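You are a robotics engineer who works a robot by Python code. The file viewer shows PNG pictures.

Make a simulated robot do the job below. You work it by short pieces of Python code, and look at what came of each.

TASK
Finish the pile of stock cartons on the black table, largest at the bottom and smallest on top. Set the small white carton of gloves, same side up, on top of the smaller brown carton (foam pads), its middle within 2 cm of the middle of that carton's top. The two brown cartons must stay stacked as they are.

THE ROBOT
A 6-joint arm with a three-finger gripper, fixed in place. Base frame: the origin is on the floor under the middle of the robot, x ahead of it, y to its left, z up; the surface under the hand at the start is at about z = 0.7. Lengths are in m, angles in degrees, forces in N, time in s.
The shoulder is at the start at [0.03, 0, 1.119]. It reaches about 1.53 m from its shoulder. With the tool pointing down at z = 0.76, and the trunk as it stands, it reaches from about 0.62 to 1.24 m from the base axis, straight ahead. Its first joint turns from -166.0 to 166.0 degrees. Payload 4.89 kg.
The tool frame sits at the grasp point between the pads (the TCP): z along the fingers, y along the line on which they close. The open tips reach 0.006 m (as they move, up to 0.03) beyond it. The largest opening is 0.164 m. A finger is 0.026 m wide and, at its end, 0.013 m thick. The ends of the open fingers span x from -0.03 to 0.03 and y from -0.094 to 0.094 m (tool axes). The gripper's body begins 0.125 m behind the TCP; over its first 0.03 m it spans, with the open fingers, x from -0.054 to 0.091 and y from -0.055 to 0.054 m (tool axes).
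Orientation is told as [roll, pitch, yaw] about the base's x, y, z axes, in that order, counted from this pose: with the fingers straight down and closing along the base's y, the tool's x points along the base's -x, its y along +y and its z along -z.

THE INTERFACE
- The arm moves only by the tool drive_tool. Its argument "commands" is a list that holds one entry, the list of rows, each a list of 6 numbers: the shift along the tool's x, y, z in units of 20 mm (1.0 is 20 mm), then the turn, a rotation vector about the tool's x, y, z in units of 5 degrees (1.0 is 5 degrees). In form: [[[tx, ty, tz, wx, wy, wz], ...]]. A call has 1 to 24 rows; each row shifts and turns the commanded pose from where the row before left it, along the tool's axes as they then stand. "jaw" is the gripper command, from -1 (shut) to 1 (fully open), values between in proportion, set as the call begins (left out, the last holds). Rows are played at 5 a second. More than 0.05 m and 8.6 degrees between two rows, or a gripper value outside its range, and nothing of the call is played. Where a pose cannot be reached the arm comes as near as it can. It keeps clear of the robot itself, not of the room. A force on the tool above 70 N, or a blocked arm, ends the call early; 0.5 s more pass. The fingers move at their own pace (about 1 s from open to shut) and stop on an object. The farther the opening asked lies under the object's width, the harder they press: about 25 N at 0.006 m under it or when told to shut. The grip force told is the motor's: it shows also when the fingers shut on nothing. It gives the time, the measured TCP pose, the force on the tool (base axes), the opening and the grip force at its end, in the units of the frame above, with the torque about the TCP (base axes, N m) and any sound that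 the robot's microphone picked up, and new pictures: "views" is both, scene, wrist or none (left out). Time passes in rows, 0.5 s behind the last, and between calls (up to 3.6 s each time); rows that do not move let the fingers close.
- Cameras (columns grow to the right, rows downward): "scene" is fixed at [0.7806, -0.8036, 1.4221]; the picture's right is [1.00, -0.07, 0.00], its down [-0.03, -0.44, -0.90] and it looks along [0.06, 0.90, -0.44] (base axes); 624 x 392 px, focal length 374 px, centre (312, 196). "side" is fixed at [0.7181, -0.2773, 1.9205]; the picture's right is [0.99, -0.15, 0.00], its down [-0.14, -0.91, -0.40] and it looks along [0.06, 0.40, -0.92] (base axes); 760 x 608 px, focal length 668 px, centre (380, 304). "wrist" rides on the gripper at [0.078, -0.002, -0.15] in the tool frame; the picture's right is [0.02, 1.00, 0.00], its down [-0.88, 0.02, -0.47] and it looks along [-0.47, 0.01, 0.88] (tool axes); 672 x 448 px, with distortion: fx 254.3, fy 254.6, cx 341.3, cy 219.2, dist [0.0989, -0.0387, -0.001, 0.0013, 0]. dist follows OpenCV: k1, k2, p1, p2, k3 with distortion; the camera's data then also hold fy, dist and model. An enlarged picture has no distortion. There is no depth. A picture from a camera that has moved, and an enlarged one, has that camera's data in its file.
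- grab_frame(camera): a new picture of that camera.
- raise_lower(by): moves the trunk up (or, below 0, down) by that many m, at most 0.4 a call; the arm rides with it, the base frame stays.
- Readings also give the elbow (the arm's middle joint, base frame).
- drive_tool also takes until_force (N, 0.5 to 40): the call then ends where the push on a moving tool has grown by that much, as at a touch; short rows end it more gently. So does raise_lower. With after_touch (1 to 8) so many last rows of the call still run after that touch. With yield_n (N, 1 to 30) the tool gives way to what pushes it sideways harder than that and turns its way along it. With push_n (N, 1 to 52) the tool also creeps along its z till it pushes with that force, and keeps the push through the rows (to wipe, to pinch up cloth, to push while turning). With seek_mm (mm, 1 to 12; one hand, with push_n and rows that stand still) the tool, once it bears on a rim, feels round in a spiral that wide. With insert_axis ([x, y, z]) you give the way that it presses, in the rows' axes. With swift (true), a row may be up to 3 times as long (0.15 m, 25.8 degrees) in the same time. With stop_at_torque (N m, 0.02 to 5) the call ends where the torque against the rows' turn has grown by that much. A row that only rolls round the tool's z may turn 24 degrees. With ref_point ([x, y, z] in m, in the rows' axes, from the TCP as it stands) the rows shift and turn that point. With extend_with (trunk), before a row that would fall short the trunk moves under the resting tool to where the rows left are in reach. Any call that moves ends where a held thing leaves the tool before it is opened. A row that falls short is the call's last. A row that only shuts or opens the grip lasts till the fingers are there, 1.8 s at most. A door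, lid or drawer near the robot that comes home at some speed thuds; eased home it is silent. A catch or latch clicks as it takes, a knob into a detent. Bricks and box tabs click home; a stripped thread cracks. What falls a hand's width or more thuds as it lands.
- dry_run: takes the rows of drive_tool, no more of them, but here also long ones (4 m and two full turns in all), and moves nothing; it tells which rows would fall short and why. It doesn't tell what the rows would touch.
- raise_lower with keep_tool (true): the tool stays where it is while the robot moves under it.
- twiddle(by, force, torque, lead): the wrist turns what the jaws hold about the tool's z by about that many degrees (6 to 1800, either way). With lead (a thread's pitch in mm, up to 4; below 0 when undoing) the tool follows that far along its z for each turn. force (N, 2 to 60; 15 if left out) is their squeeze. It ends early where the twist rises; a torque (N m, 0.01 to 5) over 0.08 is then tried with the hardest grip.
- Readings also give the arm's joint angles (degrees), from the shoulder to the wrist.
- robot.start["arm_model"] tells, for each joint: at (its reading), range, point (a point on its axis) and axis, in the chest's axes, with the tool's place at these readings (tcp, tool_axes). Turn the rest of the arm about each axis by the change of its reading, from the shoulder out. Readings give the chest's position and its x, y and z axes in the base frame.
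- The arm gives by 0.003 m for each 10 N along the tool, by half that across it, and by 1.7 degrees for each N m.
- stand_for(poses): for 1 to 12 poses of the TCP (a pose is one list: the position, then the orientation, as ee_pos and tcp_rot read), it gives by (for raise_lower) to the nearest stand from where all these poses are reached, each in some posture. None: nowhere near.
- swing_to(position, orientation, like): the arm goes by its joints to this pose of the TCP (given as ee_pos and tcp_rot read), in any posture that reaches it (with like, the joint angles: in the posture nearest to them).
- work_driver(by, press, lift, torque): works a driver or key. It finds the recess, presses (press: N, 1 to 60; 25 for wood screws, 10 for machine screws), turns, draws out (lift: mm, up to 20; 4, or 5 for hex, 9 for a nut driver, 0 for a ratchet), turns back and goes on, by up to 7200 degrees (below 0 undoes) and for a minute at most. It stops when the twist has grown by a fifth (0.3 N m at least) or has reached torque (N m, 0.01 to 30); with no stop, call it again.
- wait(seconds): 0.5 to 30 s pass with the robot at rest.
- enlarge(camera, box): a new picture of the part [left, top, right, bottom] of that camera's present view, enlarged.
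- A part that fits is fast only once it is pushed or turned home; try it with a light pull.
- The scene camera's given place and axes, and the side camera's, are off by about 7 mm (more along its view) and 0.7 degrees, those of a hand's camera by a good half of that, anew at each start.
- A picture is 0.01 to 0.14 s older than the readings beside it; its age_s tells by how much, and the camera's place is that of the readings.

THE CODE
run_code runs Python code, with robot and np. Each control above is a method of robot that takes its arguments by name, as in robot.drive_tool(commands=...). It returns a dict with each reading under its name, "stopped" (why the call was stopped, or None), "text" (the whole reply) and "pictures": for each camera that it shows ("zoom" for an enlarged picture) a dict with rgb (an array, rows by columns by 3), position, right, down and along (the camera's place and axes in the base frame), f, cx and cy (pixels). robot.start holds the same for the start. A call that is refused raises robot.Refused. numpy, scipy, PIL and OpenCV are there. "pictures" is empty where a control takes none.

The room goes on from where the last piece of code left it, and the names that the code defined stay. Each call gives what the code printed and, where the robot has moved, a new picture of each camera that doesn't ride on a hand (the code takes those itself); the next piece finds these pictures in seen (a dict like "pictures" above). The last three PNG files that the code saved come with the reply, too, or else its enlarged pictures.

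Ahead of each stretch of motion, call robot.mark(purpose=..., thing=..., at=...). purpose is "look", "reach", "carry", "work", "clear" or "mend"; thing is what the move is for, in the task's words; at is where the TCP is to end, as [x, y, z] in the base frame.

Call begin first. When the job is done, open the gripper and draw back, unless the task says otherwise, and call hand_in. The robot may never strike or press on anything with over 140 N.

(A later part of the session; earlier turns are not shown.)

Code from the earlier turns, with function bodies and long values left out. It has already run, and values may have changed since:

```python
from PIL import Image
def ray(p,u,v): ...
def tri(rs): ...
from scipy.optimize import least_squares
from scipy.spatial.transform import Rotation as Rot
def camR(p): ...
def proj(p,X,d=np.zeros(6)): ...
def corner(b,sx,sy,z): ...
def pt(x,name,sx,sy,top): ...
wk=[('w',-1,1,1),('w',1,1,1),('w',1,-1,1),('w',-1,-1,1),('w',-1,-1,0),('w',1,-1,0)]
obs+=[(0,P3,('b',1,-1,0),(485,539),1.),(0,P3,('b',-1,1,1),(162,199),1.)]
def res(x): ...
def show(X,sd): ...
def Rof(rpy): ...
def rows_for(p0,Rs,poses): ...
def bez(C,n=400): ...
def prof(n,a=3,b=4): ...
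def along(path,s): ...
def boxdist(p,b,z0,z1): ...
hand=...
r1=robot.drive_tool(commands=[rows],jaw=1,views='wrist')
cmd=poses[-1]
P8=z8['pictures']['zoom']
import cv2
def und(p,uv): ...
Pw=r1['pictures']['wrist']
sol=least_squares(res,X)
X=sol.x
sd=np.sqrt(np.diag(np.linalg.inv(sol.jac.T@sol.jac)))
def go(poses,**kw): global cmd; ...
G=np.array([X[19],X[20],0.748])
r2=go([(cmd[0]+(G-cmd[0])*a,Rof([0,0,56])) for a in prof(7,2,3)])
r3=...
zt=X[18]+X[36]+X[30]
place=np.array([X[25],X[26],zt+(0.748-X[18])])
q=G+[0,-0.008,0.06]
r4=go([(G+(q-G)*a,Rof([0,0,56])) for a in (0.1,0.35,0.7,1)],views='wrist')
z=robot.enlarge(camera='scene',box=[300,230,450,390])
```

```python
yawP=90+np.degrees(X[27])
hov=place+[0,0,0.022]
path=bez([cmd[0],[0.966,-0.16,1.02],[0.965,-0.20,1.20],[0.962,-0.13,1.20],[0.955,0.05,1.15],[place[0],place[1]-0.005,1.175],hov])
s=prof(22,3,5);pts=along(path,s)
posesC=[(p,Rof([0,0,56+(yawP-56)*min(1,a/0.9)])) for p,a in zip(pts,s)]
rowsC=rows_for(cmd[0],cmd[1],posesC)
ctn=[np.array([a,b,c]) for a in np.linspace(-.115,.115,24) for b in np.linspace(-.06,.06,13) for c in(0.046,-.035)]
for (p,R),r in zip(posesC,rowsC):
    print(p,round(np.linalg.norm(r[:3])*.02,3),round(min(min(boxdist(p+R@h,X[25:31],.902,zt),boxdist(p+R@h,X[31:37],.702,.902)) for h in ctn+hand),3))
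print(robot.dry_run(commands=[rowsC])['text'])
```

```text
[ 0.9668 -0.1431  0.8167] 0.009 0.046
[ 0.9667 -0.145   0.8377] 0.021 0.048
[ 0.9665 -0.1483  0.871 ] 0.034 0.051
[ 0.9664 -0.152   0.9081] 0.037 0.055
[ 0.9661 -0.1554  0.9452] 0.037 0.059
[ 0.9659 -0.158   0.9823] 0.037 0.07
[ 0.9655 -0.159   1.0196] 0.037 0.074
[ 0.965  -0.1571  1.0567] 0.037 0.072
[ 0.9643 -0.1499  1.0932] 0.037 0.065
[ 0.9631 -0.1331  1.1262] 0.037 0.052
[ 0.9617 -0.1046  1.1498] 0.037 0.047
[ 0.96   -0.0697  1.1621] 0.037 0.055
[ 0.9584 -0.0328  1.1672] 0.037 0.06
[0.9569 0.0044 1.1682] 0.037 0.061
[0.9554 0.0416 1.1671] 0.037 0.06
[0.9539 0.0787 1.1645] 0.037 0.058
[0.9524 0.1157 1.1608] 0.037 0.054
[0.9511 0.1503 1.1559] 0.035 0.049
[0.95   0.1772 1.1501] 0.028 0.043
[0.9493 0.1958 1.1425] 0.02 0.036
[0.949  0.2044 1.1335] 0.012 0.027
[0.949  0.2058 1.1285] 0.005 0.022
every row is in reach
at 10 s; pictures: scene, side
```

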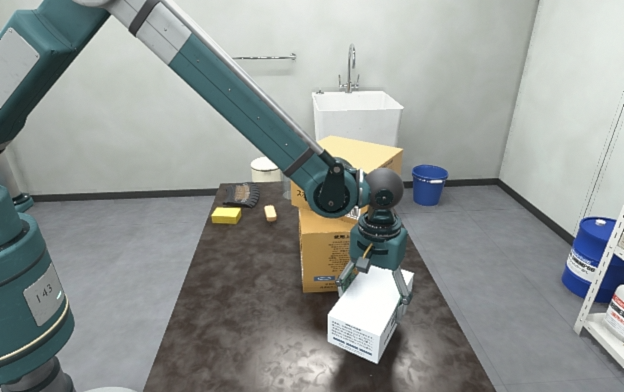

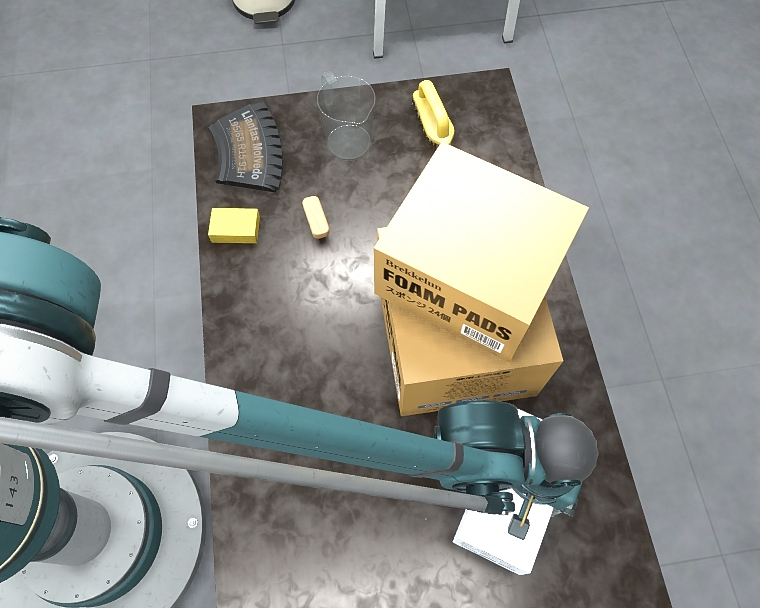

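```python
r5=go(posesC,views='wrist')
Image.fromarray(r5['pictures']['wrist']['rgb']).save('a.png')
z9=robot.enlarge(camera='scene',box=[275,90,425,200]);P9=z9['pictures']['zoom'];Image.fromarray(P9['rgb']).save('b.png')
z10=robot.enlarge(camera='side',box=[350,100,620,380]);P10=z10['pictures']['zoom'];Image.fromarray(P10['rgb']).save('c.png')
bw=np.r_[X[25:28],X[22:25]]
for sx,sy in ((-1,-1),(1,-1),(1,1),(-1,1)):
    print(sx,sy,[proj(P9,corner(bw,sx,sy,zt+0.021+h),X[6:12]) for h in (0,X[24])],proj(P9,pt(X,'f',sx,sy,1),X[6:12]))
```

```text
time: 11.6
ee_pos: [0.9671, -0.1536, 0.9486]
tcp_rot: [-0.2, -0.1, 55.2]
wrist_force: [-0.2, -0.6, 0.2]
moment: [0.01, 0.01, 0.01]
gripper_width: 0.0418
gripper_force: 1.9
joint angles: [9.4, 42.3, 0.0, 124.9, 0.0, 89.8, -64.6]
elbow: [0.4221, -0.0649, 1.559]
joints allow a turn about the tool's z of: [230.0, -100.0]
trunk travel left (down, up): [-0.166, 0.224]
chest position: [0.0011, 0.0005, 1.1192]
chest axes: [[1.0, 0.0, -0.0002], [0.0, 1.0, 0.0001], [0.0002, -0.0001, 1.0]]
heard: thud
stopped in row 6: the held thing left the tool; the commanded pose is now the measured one
-1 -1 [array([161.1663, 222.374 ]), array([159.7318, 118.2108])] [ 97.6956 230.8859]
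1 -1 [array([298.6819, 252.4375]), array([302.4645, 142.6137])] [382.8922 296.2508]
1 1 [array([431.3991, 171.2133]), array([438.9115,  75.9543])] [500.173  210.3234]
-1 1 [array([306.9559, 149.6045]), array([310.2342,  58.6641])] [240.8771 162.5027]
at 12 s; pictures: scene, side, a.png, b.png, c.png
```

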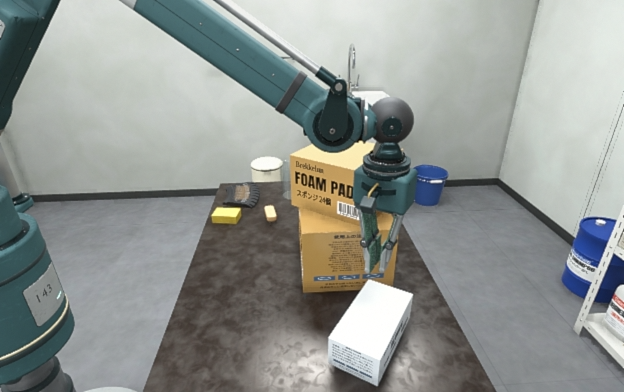

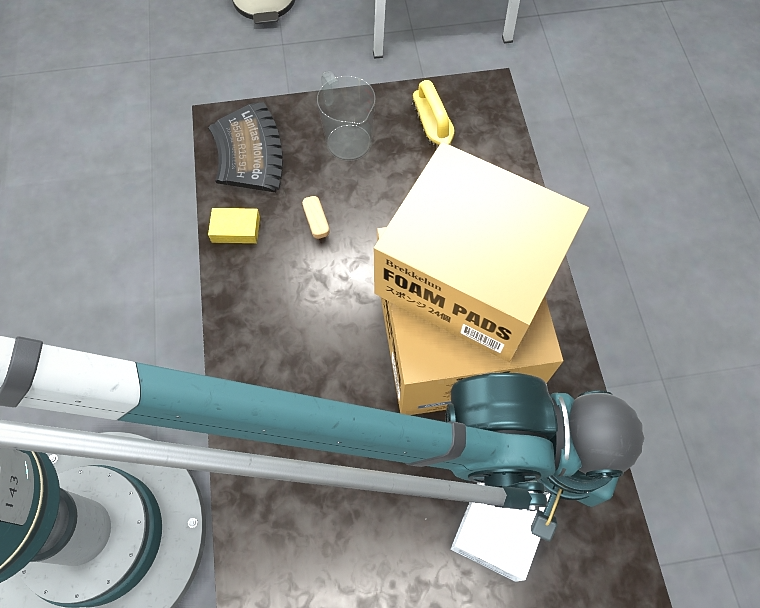

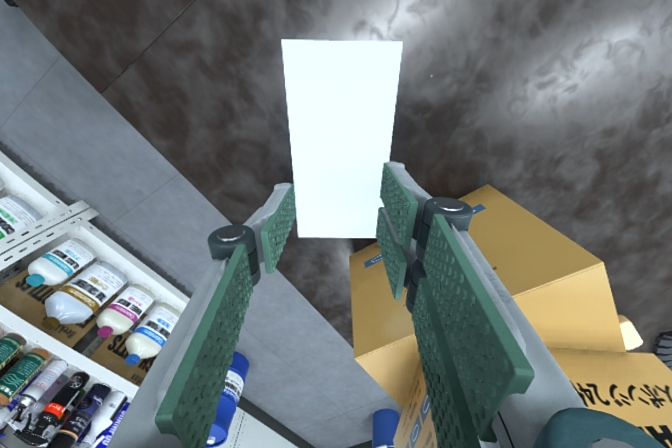

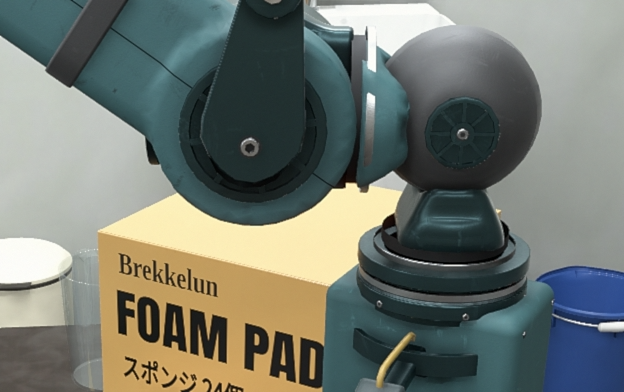

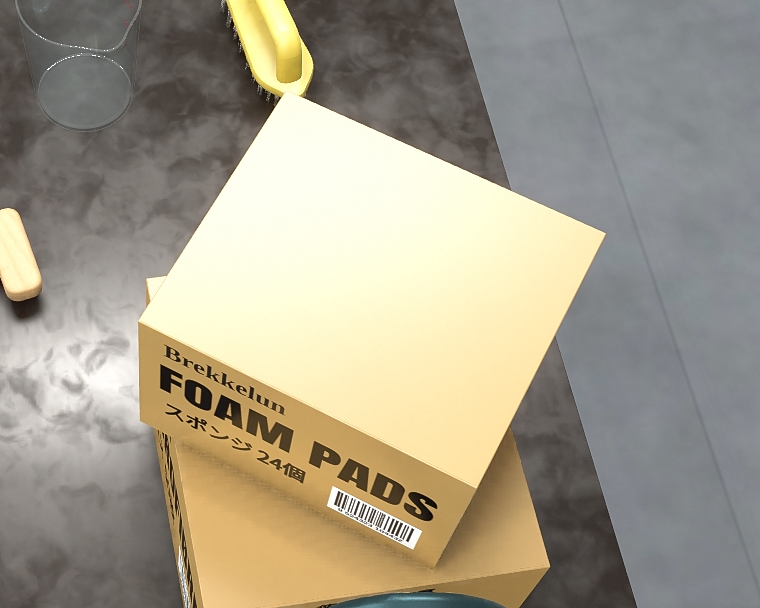

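```python
def edge_row(img,c0,c1,r0,r1):
    g=img[r0:r1,c0:c1,2].astype(float).mean(1);d=-np.diff(g);i=d.argmax();w=d[i-2:i+3].clip(0);return r0+(w*np.arange(i-2,i+3)).sum()/w.sum()
for r in (r3,r4): print(edge_row(r['pictures']['wrist']['rgb'],315,335,370,395),edge_row(r['pictures']['wrist']['rgb'],352,366,370,395))
z11=robot.enlarge(camera='scene',box=[310,268,430,388]);P11=z11['pictures']['zoom'];Image.fromarray(P11['rgb']).save('a.png')
z12=robot.enlarge(camera='wrist',box=[230,25,450,255]);P12=z12['pictures']['zoom'];Image.fromarray(P12['rgb']).save('b.png')
z13=robot.enlarge(camera='scene',box=[330,180,440,290]);P13=z13['pictures']['zoom'];Image.fromarray(P13['rgb']).save('c.png')
print(z12['text'])
```

```text
380.70750647109577 381.1026282853567
380.7330227997058 380.9082073434125
2.02 times; it has an f, cx and cy of its own
at 12 s; pictures: a.png, b.png, c.png
```

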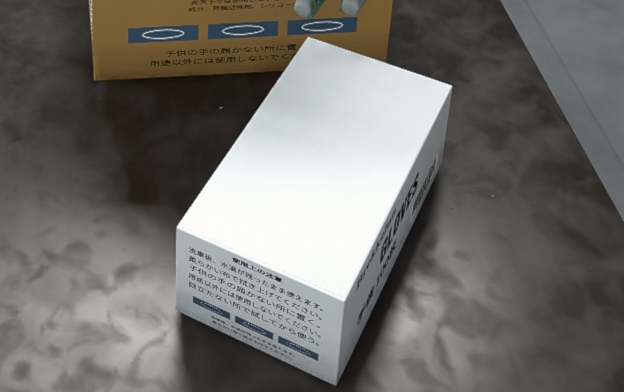

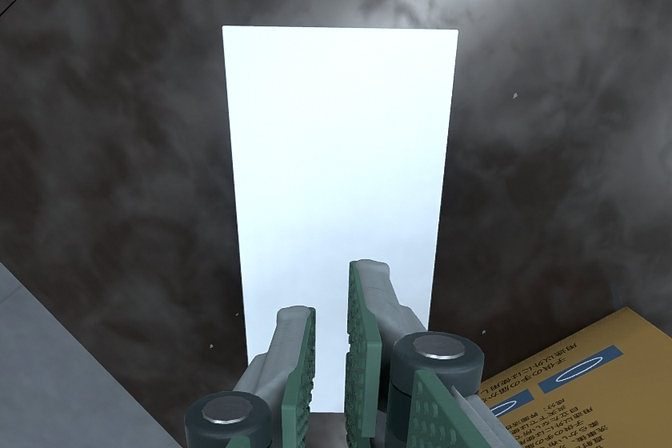

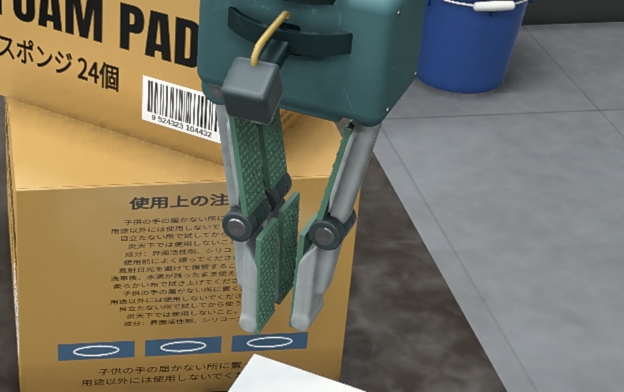

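```python
Pw5=r5['pictures']['wrist']
o2=[(1,P11,k,a) for k,a in zip(wk,[(308,37),(452,86),(344,301),(176,229),(178,312),(336,386)])]
o2+=[(2,P12,('w',1,-1,1),(222,25.5)),(2,P12,('w',-1,-1,1),(458,29.5))]
def res2(v):
    x=X.copy();x[19:22]=v
    return np.concatenate([proj(p,pt(x,*k),X[6*ci:6*ci+6])-a for ci,p,k,a in o2])
s2=least_squares(res2,X[19:22]);print(s2.x,np.degrees(s2.x[2]),np.round(s2.fun,1));print(cmd)
```

```text
[ 0.9661 -0.1498 -0.5952] -34.103519832912035 [-0.3  0.1 -0.1  0.   0.2 -0.4  0.  -2.2 -3.3 -1.1 -0.6  1.1 -1.9  0.2
 -1.4 -0.2]
(array([ 0.9671, -0.1536,  0.9486]), array([[-0.5707, -0.8211,  0.0039],
       [-0.8211,  0.5707, -0.0006],
       [-0.0017, -0.0035, -1.    ]]))
at 12 s; pictures: none, as the robot has not moved
```

```python
G=np.array([s2.x[0]+0.0005,s2.x[1]-0.0005,0.738]);yawG=90+np.degrees(s2.x[2])
robot.mark(purpose='mend',thing='small white carton of gloves',at=G.tolist())
from scipy.spatial.transform import Slerp
sl=Slerp([0,1],Rot.from_matrix([cmd[1],Rof([0,0,yawG])]))
s=prof(14,6,3);print(cmd[0][2]+(G[2]-cmd[0][2])*s)
ps=[(np.r_[cmd[0][:2]+(G[:2]-cmd[0][:2])*min(1,a/0.6),cmd[0][2]+(G[2]-cmd[0][2])*a],sl(min(1,a/0.6)).as_matrix()) for a in s]
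r6=go(ps,jaw=1)
if not r6['stopped'] and np.linalg.norm(r6['wrist_force'])<3:
    r7=go([cmd]*4,jaw=-1,views='wrist')
    Image.fromarray(r7['pictures']['wrist']['rgb']).save('a.png')
    z=robot.enlarge(camera='scene',box=[320,270,430,385]);Image.fromarray(z['pictures']['zoom']['rgb']).save('b.png')
```

```text
[0.9461 0.9401 0.9305 0.9174 0.9007 0.8805 0.8593 0.838  0.8167 0.7954
 0.7742 0.755  0.743  0.738 ]
time: 15.1
ee_pos: [0.9645, -0.1505, 0.7359]
tcp_rot: [-0.1, 0.0, 55.9]
wrist_force: [0.1, 0.7, 0.3]
moment: [-0.03, 0.01, -0.01]
gripper_width: 0.1635
gripper_force: 0.2
joint angles: [9.2, 56.1, 0.0, 139.6, 0.0, 90.0, -64.9]
elbow: [0.5156, -0.078, 1.4495]
joints allow a turn about the tool's z of: [230.0, -100.0]
trunk travel left (down, up): [-0.166, 0.224]
chest position: [0.001, 0.0006, 1.1193]
chest axes: [[1.0, 0.0, -0.0001], [0.0, 1.0, 0.0], [0.0001, 0.0, 1.0]]
time: 16.9
ee_pos: [0.9645, -0.1505, 0.7362]
tcp_rot: [0.0, 0.1, 55.9]
wrist_force: [0.1, 0.9, -0.4]
mean force: [-0.45, 0.09, 0.65]
moment: [-0.51, -0.06, 0.13]
gripper_width: 0.1184
gripper_force: 24.6
joint angles: [9.2, 56.2, 0.0, 139.5, 0.0, 90.2, -65.0]
elbow: [0.5172, -0.0799, 1.4512]
joints allow a turn about the tool's z of: [230.0, -100.0]
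trunk travel left (down, up): [-0.166, 0.224]
chest position: [0.0008, 0.0006, 1.1193]
chest axes: [[1.0, 0.0, 0.0001], [0.0, 1.0, 0.0], [-0.0001, 0.0, 1.0]]
at 17 s; pictures: scene, side, a.png, b.png
```

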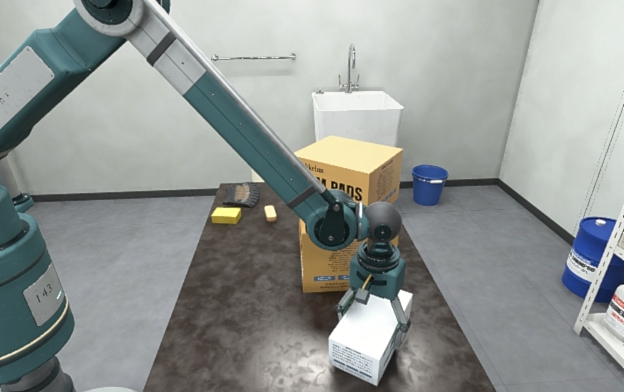

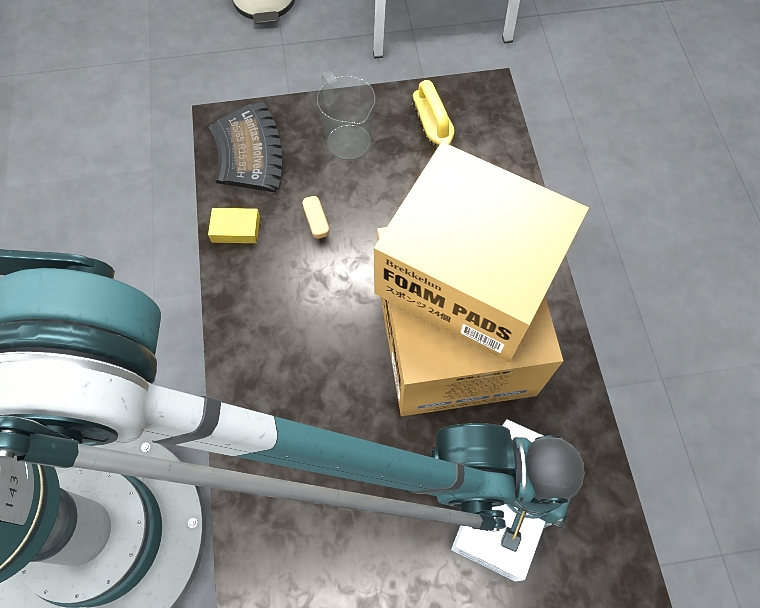

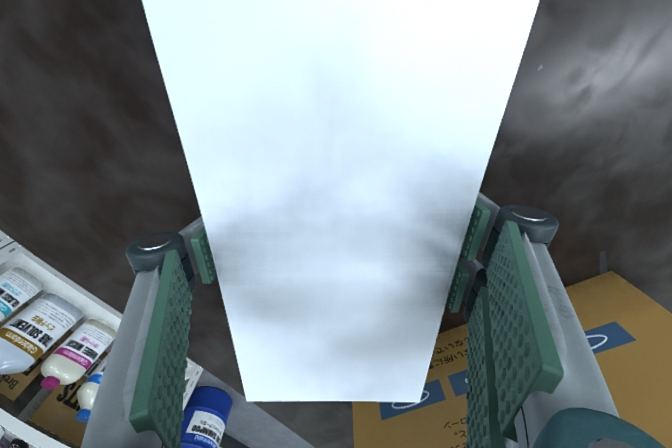

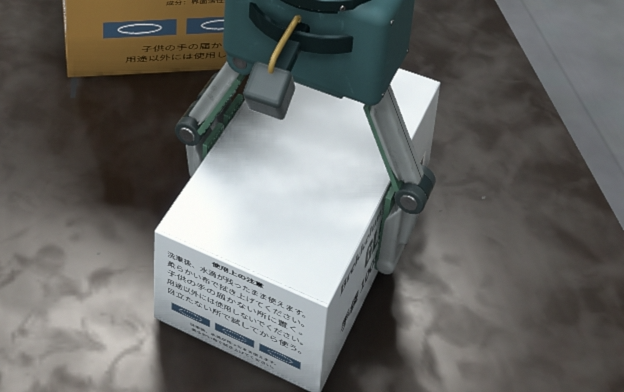

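```python
cmd=(np.array([0.9650,-0.1508,0.7365]),cmd[1]);G=cmd[0].copy()
place=np.array([X[25]-0.001,X[26]-0.001,zt+(G[2]-X[18])]);print(place)
robot.mark(purpose='carry',thing='small white carton of gloves',at=place.tolist())
q=G+[0,-0.002,0.06]
r8=go([(G+(q-G)*a,cmd[1]) for a in prof(7,4,3)],views='wrist')
w=robot.grab_frame(camera='wrist')
for r in (r7,r8,w): print(r.get('time'),edge_row(r['pictures']['wrist']['rgb'],315,335,385,420))
Image.fromarray(w['pictures']['wrist']['rgb']).save('a.png')
```

```text
[0.948  0.2048 1.095 ]
time: 18.5
ee_pos: [0.9675, -0.1529, 0.7973]
tcp_rot: [0.0, 0.1, 55.9]
wrist_force: [0.3, 0.0, -5.0]
moment: [-0.01, 0.03, 0.03]
gripper_width: 0.1184
gripper_force: 24.3
joint angles: [9.3, 51.9, 0.0, 135.5, 0.0, 90.1, -65.0]
elbow: [0.4914, -0.0743, 1.4845]
joints allow a turn about the tool's z of: [230.0, -100.0]
trunk travel left (down, up): [-0.166, 0.224]
chest position: [0.0012, 0.0005, 1.1192]
chest axes: [[1.0, 0.0, -0.0003], [0.0, 1.0, 0.0001], [0.0003, -0.0001, 1.0]]
16.9 400.32760830556265
18.5 400.16947150870976
None 400.1883541295306
at 19 s; pictures: scene, side, a.png
```

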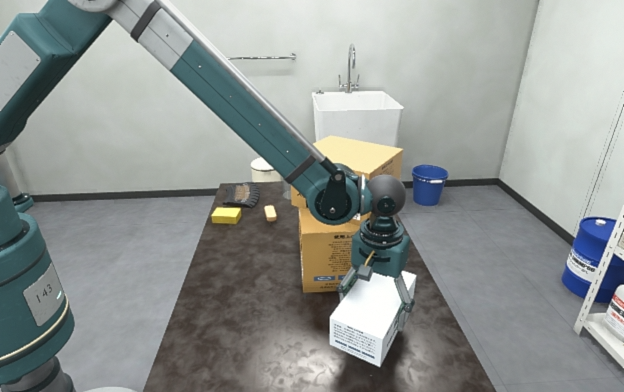

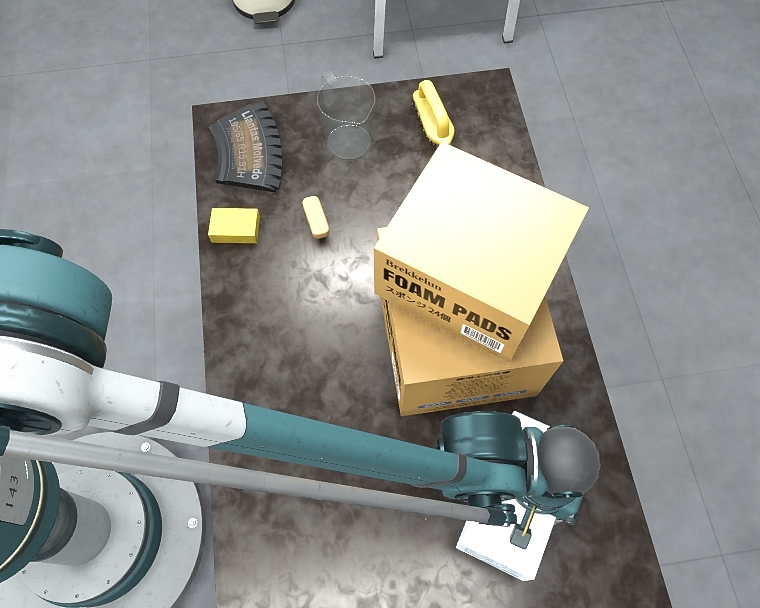

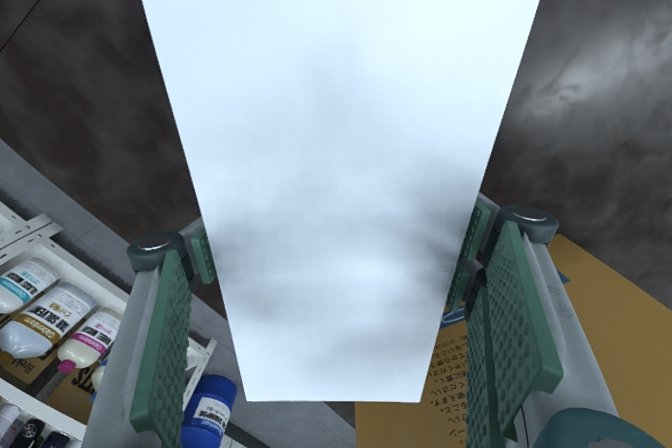

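```python
cmd=(np.array([0.9668,-0.1528,0.798]),cmd[1])
place=np.array([X[25],X[26],1.095]);hov=place+[0,0,0.022]
path=bez([cmd[0],[0.966,-0.16,1.01],[0.965,-0.195,1.19],[0.962,-0.13,1.188],[0.955,0.05,1.138],[place[0],place[1]-0.005,1.163],hov])
f=0.47
sA=f*prof(20,6,4);sB=f+(1-f)*prof(21,4,5)
mk=lambda s:[(p,Rof([0,0,yawG+(yawP-yawG)*min(1,a/0.9)])) for p,a in zip(along(path,s),s)]
pA,pB=mk(sA),mk(sB)
ctn=[np.array([a,b,c]) for a in np.linspace(-.115,.115,24) for b in np.linspace(-.06,.06,13) for c in(0.035,-.047)]
cl=[round(min(min(boxdist(p+R@h,X[25:31],.902,zt),boxdist(p+R@h,X[31:37],.702,.902)) for h in ctn),3) for p,R in pA+pB];print(np.array(cl))
assert min(cl[:-5])>0.035
r9=go(pA,views='wrist');e=edge_row(r9['pictures']['wrist']['rgb'],315,335,370,420);print(e)
if not r9['stopped'] and abs(e-400.2)<3:
    r9=go(pB,views='wrist')
Image.fromarray(r9['pictures']['wrist']['rgb']).save('a.png')
z9=robot.enlarge(camera='scene',box=[275,90,425,200]);P9=z9['pictures']['zoom'];Image.fromarray(P9['rgb']).save('b.png')
z10=robot.enlarge(camera='side',box=[350,100,620,380]);P10=z10['pictures']['zoom'];Image.fromarray(P10['rgb']).save('c.png')
```

```text
[0.056 0.056 0.056 0.057 0.058 0.059 0.06  0.061 0.063 0.064 0.072 0.076
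 0.076 0.075 0.072 0.068 0.062 0.056 0.053 0.052 0.051 0.049 0.047 0.048
 0.053 0.057 0.06  0.061 0.061 0.06  0.059 0.057 0.055 0.053 0.05  0.047
 0.043 0.037 0.03  0.024 0.021]
time: 22.9
ee_pos: [0.9628, -0.133, 1.1121]
tcp_rot: [0.1, 0.1, 54.3]
wrist_force: [0.2, 0.0, -5.0]
moment: [0.0, 0.01, -0.01]
gripper_width: 0.1184
gripper_force: 23.9
joint angles: [8.2, 34.2, 0.0, 111.4, 0.0, 90.1, -62.5]
elbow: [0.3612, -0.0484, 1.6114]
joints allow a turn about the tool's z of: [230.0, -110.0]
trunk travel left (down, up): [-0.166, 0.224]
chest position: [0.0011, 0.0006, 1.1192]
chest axes: [[1.0, 0.0, -0.0002], [0.0, 1.0, 0.0], [0.0002, 0.0, 1.0]]
400.179518815546
time: 27.4
ee_pos: [0.9476, 0.2061, 1.115]
tcp_rot: [0.1, 0.0, 52.6]
wrist_force: [-0.5, 0.2, -6.3]
moment: [-0.03, 0.01, 0.01]
gripper_width: 0.1184
gripper_force: 24.2
joint angles: [-12.6, 33.9, 0.0, 111.3, 0.0, 90.0, -40.0]
elbow: [0.3511, 0.0727, 1.6123]
joints allow a turn about the tool's z of: [210.0, -130.0]
trunk travel left (down, up): [-0.166, 0.224]
chest position: [0.0011, 0.0007, 1.1192]
chest axes: [[1.0, 0.0, -0.0002], [0.0, 1.0, -0.0001], [0.0002, 0.0001, 1.0]]
at 27 s; pictures: scene, side, a.png, b.png, c.png
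```

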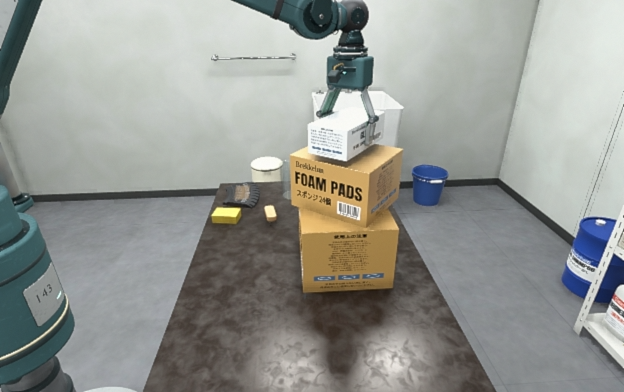

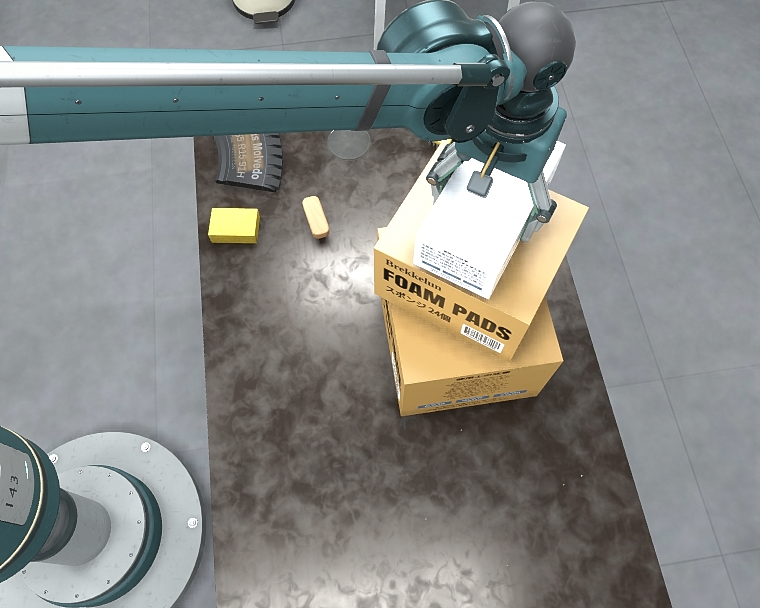

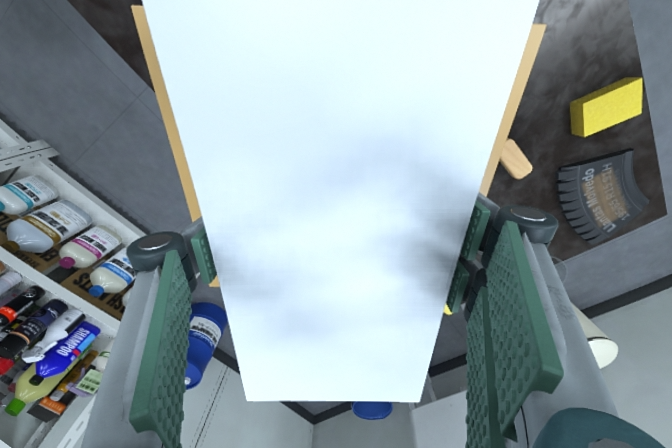

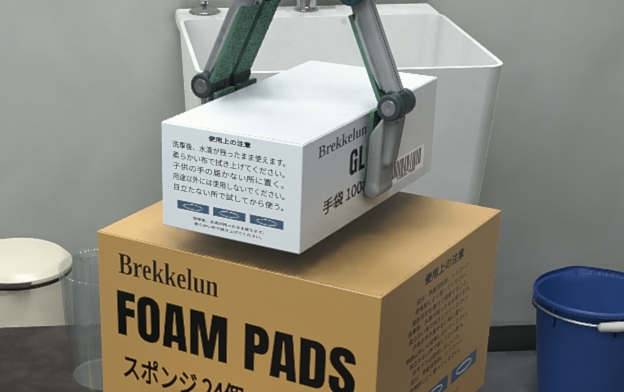

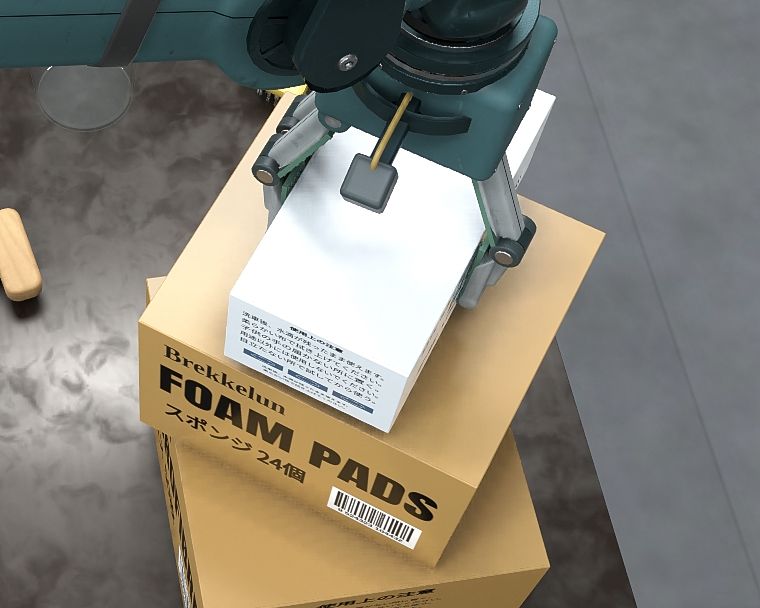

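```python
def fitw(o,v0):
    def rr(v):
        b=np.r_[v[:3],X[22:25]]
        return np.concatenate([proj(p,corner(b,k[0],k[1],v[3]+k[2]*X[24]),X[6*ci:6*ci+6])-a for ci,p,k,a in o])
    s=least_squares(rr,v0);print('offset',s.x[:2]-X[25:27],'yaw',np.degrees(s.x[2]-X[27]),'gap',s.x[3]-zt,np.round(s.fun,1));return s.x
v=fitw([(1,P9,(-1,-1,1),(161,121)),(1,P9,(1,-1,1),(303,146)),(1,P9,(1,1,1),(437,77)),(1,P9,(-1,-1,0),(162,223)),(1,P9,(1,-1,0),(299,254)),(1,P9,(-1,1,1),(309,60)),
 (0,P10,(-1,-1,1),(230,293)),(0,P10,(-1,-1,0),(225,355)),(0,P10,(1,-1,0),(388,432)),(0,P10,(1,-1,1),(406,376)),(0,P10,(1,1,1),(556,97))],np.r_[X[25:28],zt+.02])
assert np.linalg.norm(v[:2]-X[25:27])<0.005
r10=go([(cmd[0]-[0,0,d],cmd[1]) for d in (.004,.009,.013,.016,.018,.020,.022,.024,.026,.028)],until_force=4)
z=robot.enlarge(camera='scene',box=[285,100,410,180])
```

```text
offset [0.0002 0.002 ] yaw 0.4995004680833349 gap 0.018972071934413304 [-0.3 -0.4  0.9 -1.3  0.5  0.6  0.1  1.5  1.1  0.2 -0.2  0.5 -1.8 -1.1
 -2.7 -1.2  0.1  1.1  2.4  0.4 -0.1  0.4]
time: 29.5
ee_pos: [0.947, 0.2055, 1.0973]
tcp_rot: [0.1, 0.1, 52.2]
wrist_force: [0.3, 1.0, -1.8]
moment: [0.58, 0.02, 0.13]
gripper_width: 0.1184
gripper_force: 24.2
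joint angles: [-12.6, 34.7, 0.0, 113.0, 0.1, 90.1, -39.5]
elbow: [0.3598, 0.0738, 1.6078]
joints allow a turn about the tool's z of: [210.0, -130.0]
trunk travel left (down, up): [-0.166, 0.224]
chest position: [0.001, 0.0006, 1.1193]
chest axes: [[1.0, 0.0, -0.0001], [0.0, 1.0, 0.0], [0.0001, 0.0, 1.0]]
stopped in row 8: the force on the tool changed by as much as was asked; the commanded pose now lies on the row's line, as far along as the tool got
at 30 s; pictures: scene, side, 055_zoom.png
```

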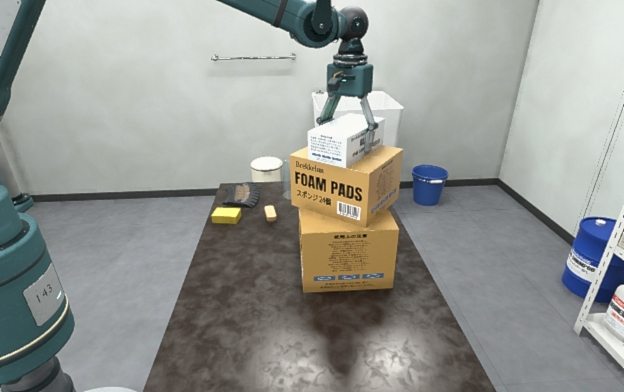

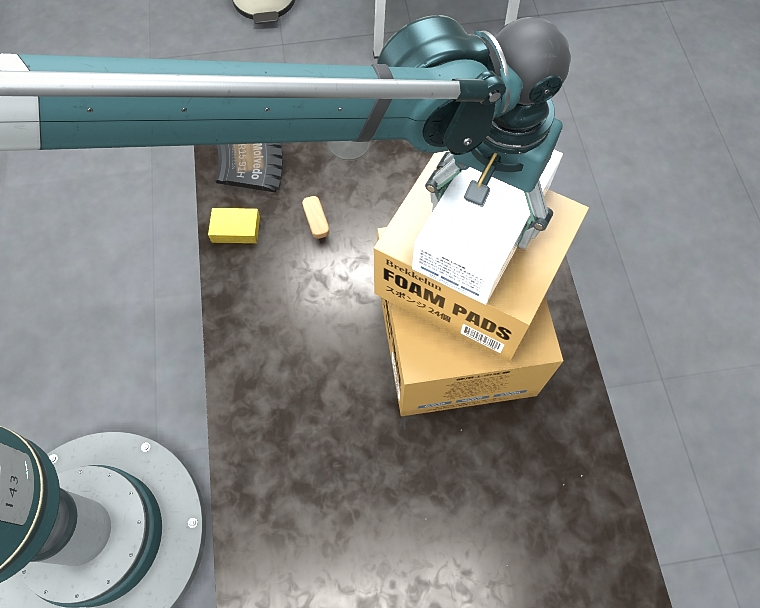

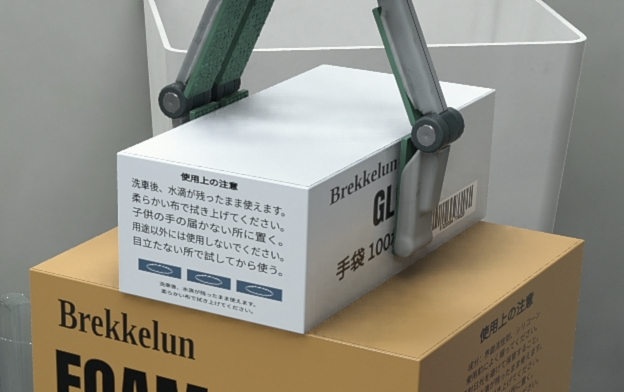

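```python
end=np.array([0.86,0.187,1.28]);c0=cmd[0]
path=bez([c0,c0+[0,0,0.09],c0+[0,0,0.16],end])
ps=[(p,cmd[1]) for p in along(path,prof(10,3,3))]
d=robot.dry_run(commands=[rows_for(cmd[0],cmd[1],ps)]);print(d['text'])
assert 'every row' in d['text']
robot.mark(purpose='clear',thing='small white carton of gloves',at=end.tolist())
r11=go([cmd],jaw=1)
if r11['gripper_width']>0.155: r12=go(ps)
z14=robot.enlarge(camera='scene',box=[280,100,415,185]);P14=z14['pictures']['zoom'];Image.fromarray(P14['rgb']).save('a.png')
z15=robot.enlarge(camera='side',box=[350,130,620,430]);P15=z15['pictures']['zoom'];Image.fromarray(P15['rgb']).save('b.png')
```

```text
every row is in reach
time: 30.6
ee_pos: [0.947, 0.2053, 1.0973]
tcp_rot: [0.1, 0.1, 52.2]
wrist_force: [0.0, 0.1, 0.8]
mean force: [-0.27, 0.31, -0.49]
moment: [-0.01, 0.02, 0.02]
gripper_width: 0.164
gripper_force: 0.0
joint angles: [-12.6, 34.7, 0.0, 113.0, 0.1, 90.1, -39.5]
elbow: [0.3593, 0.074, 1.6074]
joints allow a turn about the tool's z of: [210.0, -130.0]
trunk travel left (down, up): [-0.166, 0.224]
chest position: [0.0009, 0.0006, 1.1193]
chest axes: [[1.0, 0.0, 0.0], [0.0, 1.0, 0.0], [0.0, 0.0, 1.0]]
time: 33.1
ee_pos: [0.8611, 0.1869, 1.2776]
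tcp_rot: [0.0, 0.0, 52.2]
wrist_force: [-0.5, 0.1, -0.6]
moment: [-0.06, 0.02, 0.01]
gripper_width: 0.1636
gripper_force: 0.0
joint angles: [-12.7, 21.0, 0.0, 100.2, 0.1, 89.9, -39.4]
elbow: [0.2375, 0.0455, 1.6717]
joints allow a turn about the tool's z of: [210.0, -130.0]
trunk travel left (down, up): [-0.166, 0.224]
chest position: [0.0011, 0.0007, 1.1192]
chest axes: [[1.0, 0.0, -0.0002], [0.0, 1.0, -0.0001], [0.0002, 0.0001, 1.0]]
at 33 s; pictures: scene, side, a.png, b.png
```

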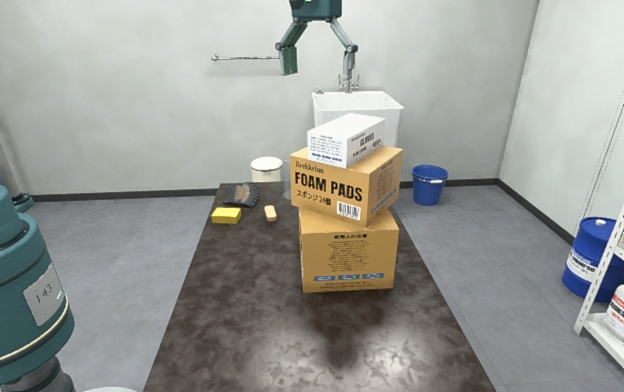

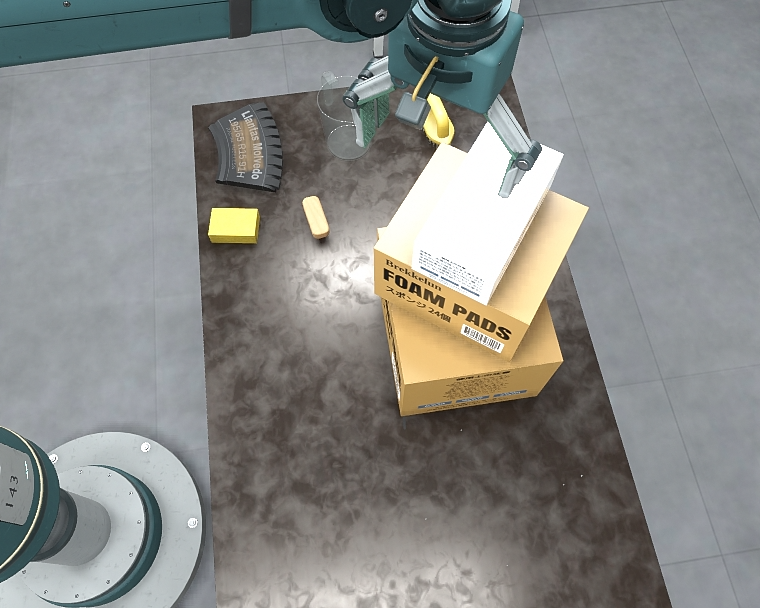

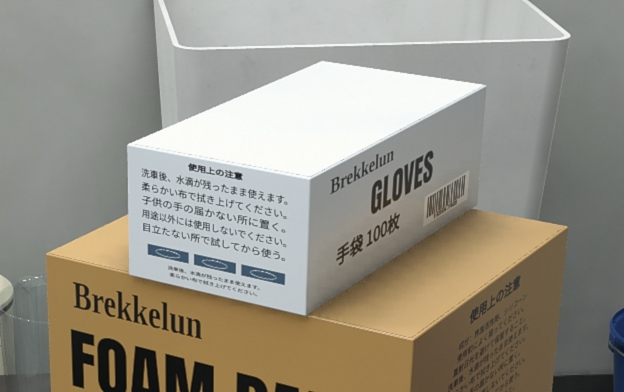

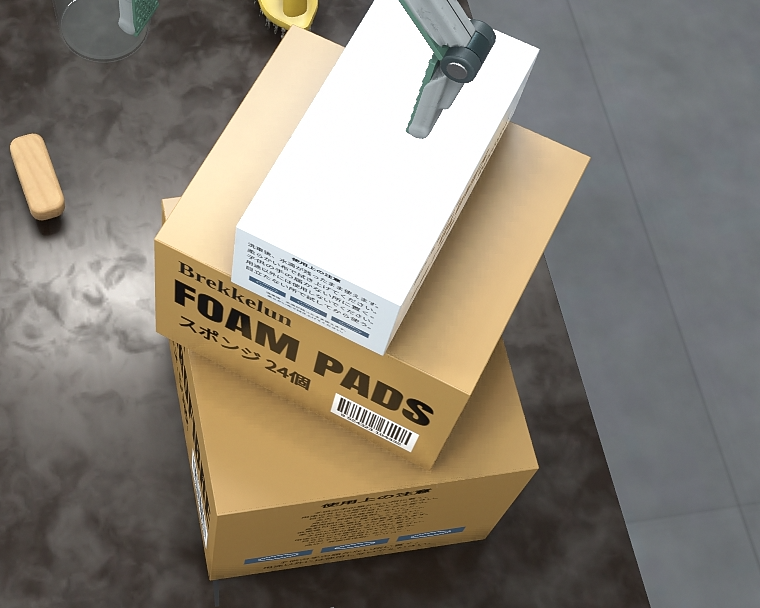

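```python
v=fitw([(1,P14,(-1,-1,1),(127,145)),(1,P14,(1,-1,1),(311,177)),(1,P14,(1,1,1),(486,85)),(1,P14,(-1,-1,0),(129,275)),(1,P14,(1,-1,0),(306,316)),(1,P14,(-1,1,1),(322,61)),
 (0,P15,(-1,-1,1),(236,227)),(0,P15,(-1,-1,0),(231,280)),(0,P15,(1,-1,0),(384,353)),(0,P15,(1,-1,1),(399,305)),(0,P15,(1,1,1),(540,49))],np.r_[X[25:28],zt])
```

```text
offset [0.0008 0.0018] yaw -0.11414247403607532 gap -0.0007178385772101947 [ 1.  -1.7 -0.6 -0.1 -0.1  0.7  0.8  0.3 -0.4 -0.  -0.7  0.7  0.6 -1.8
  0.4  0.8 -1.7  2.2  1.4 -0.7 -0.8  0. ]
at 33 s; pictures: none, as the robot has not moved
```

Request:
hand_in()

```text
Handed in.
```

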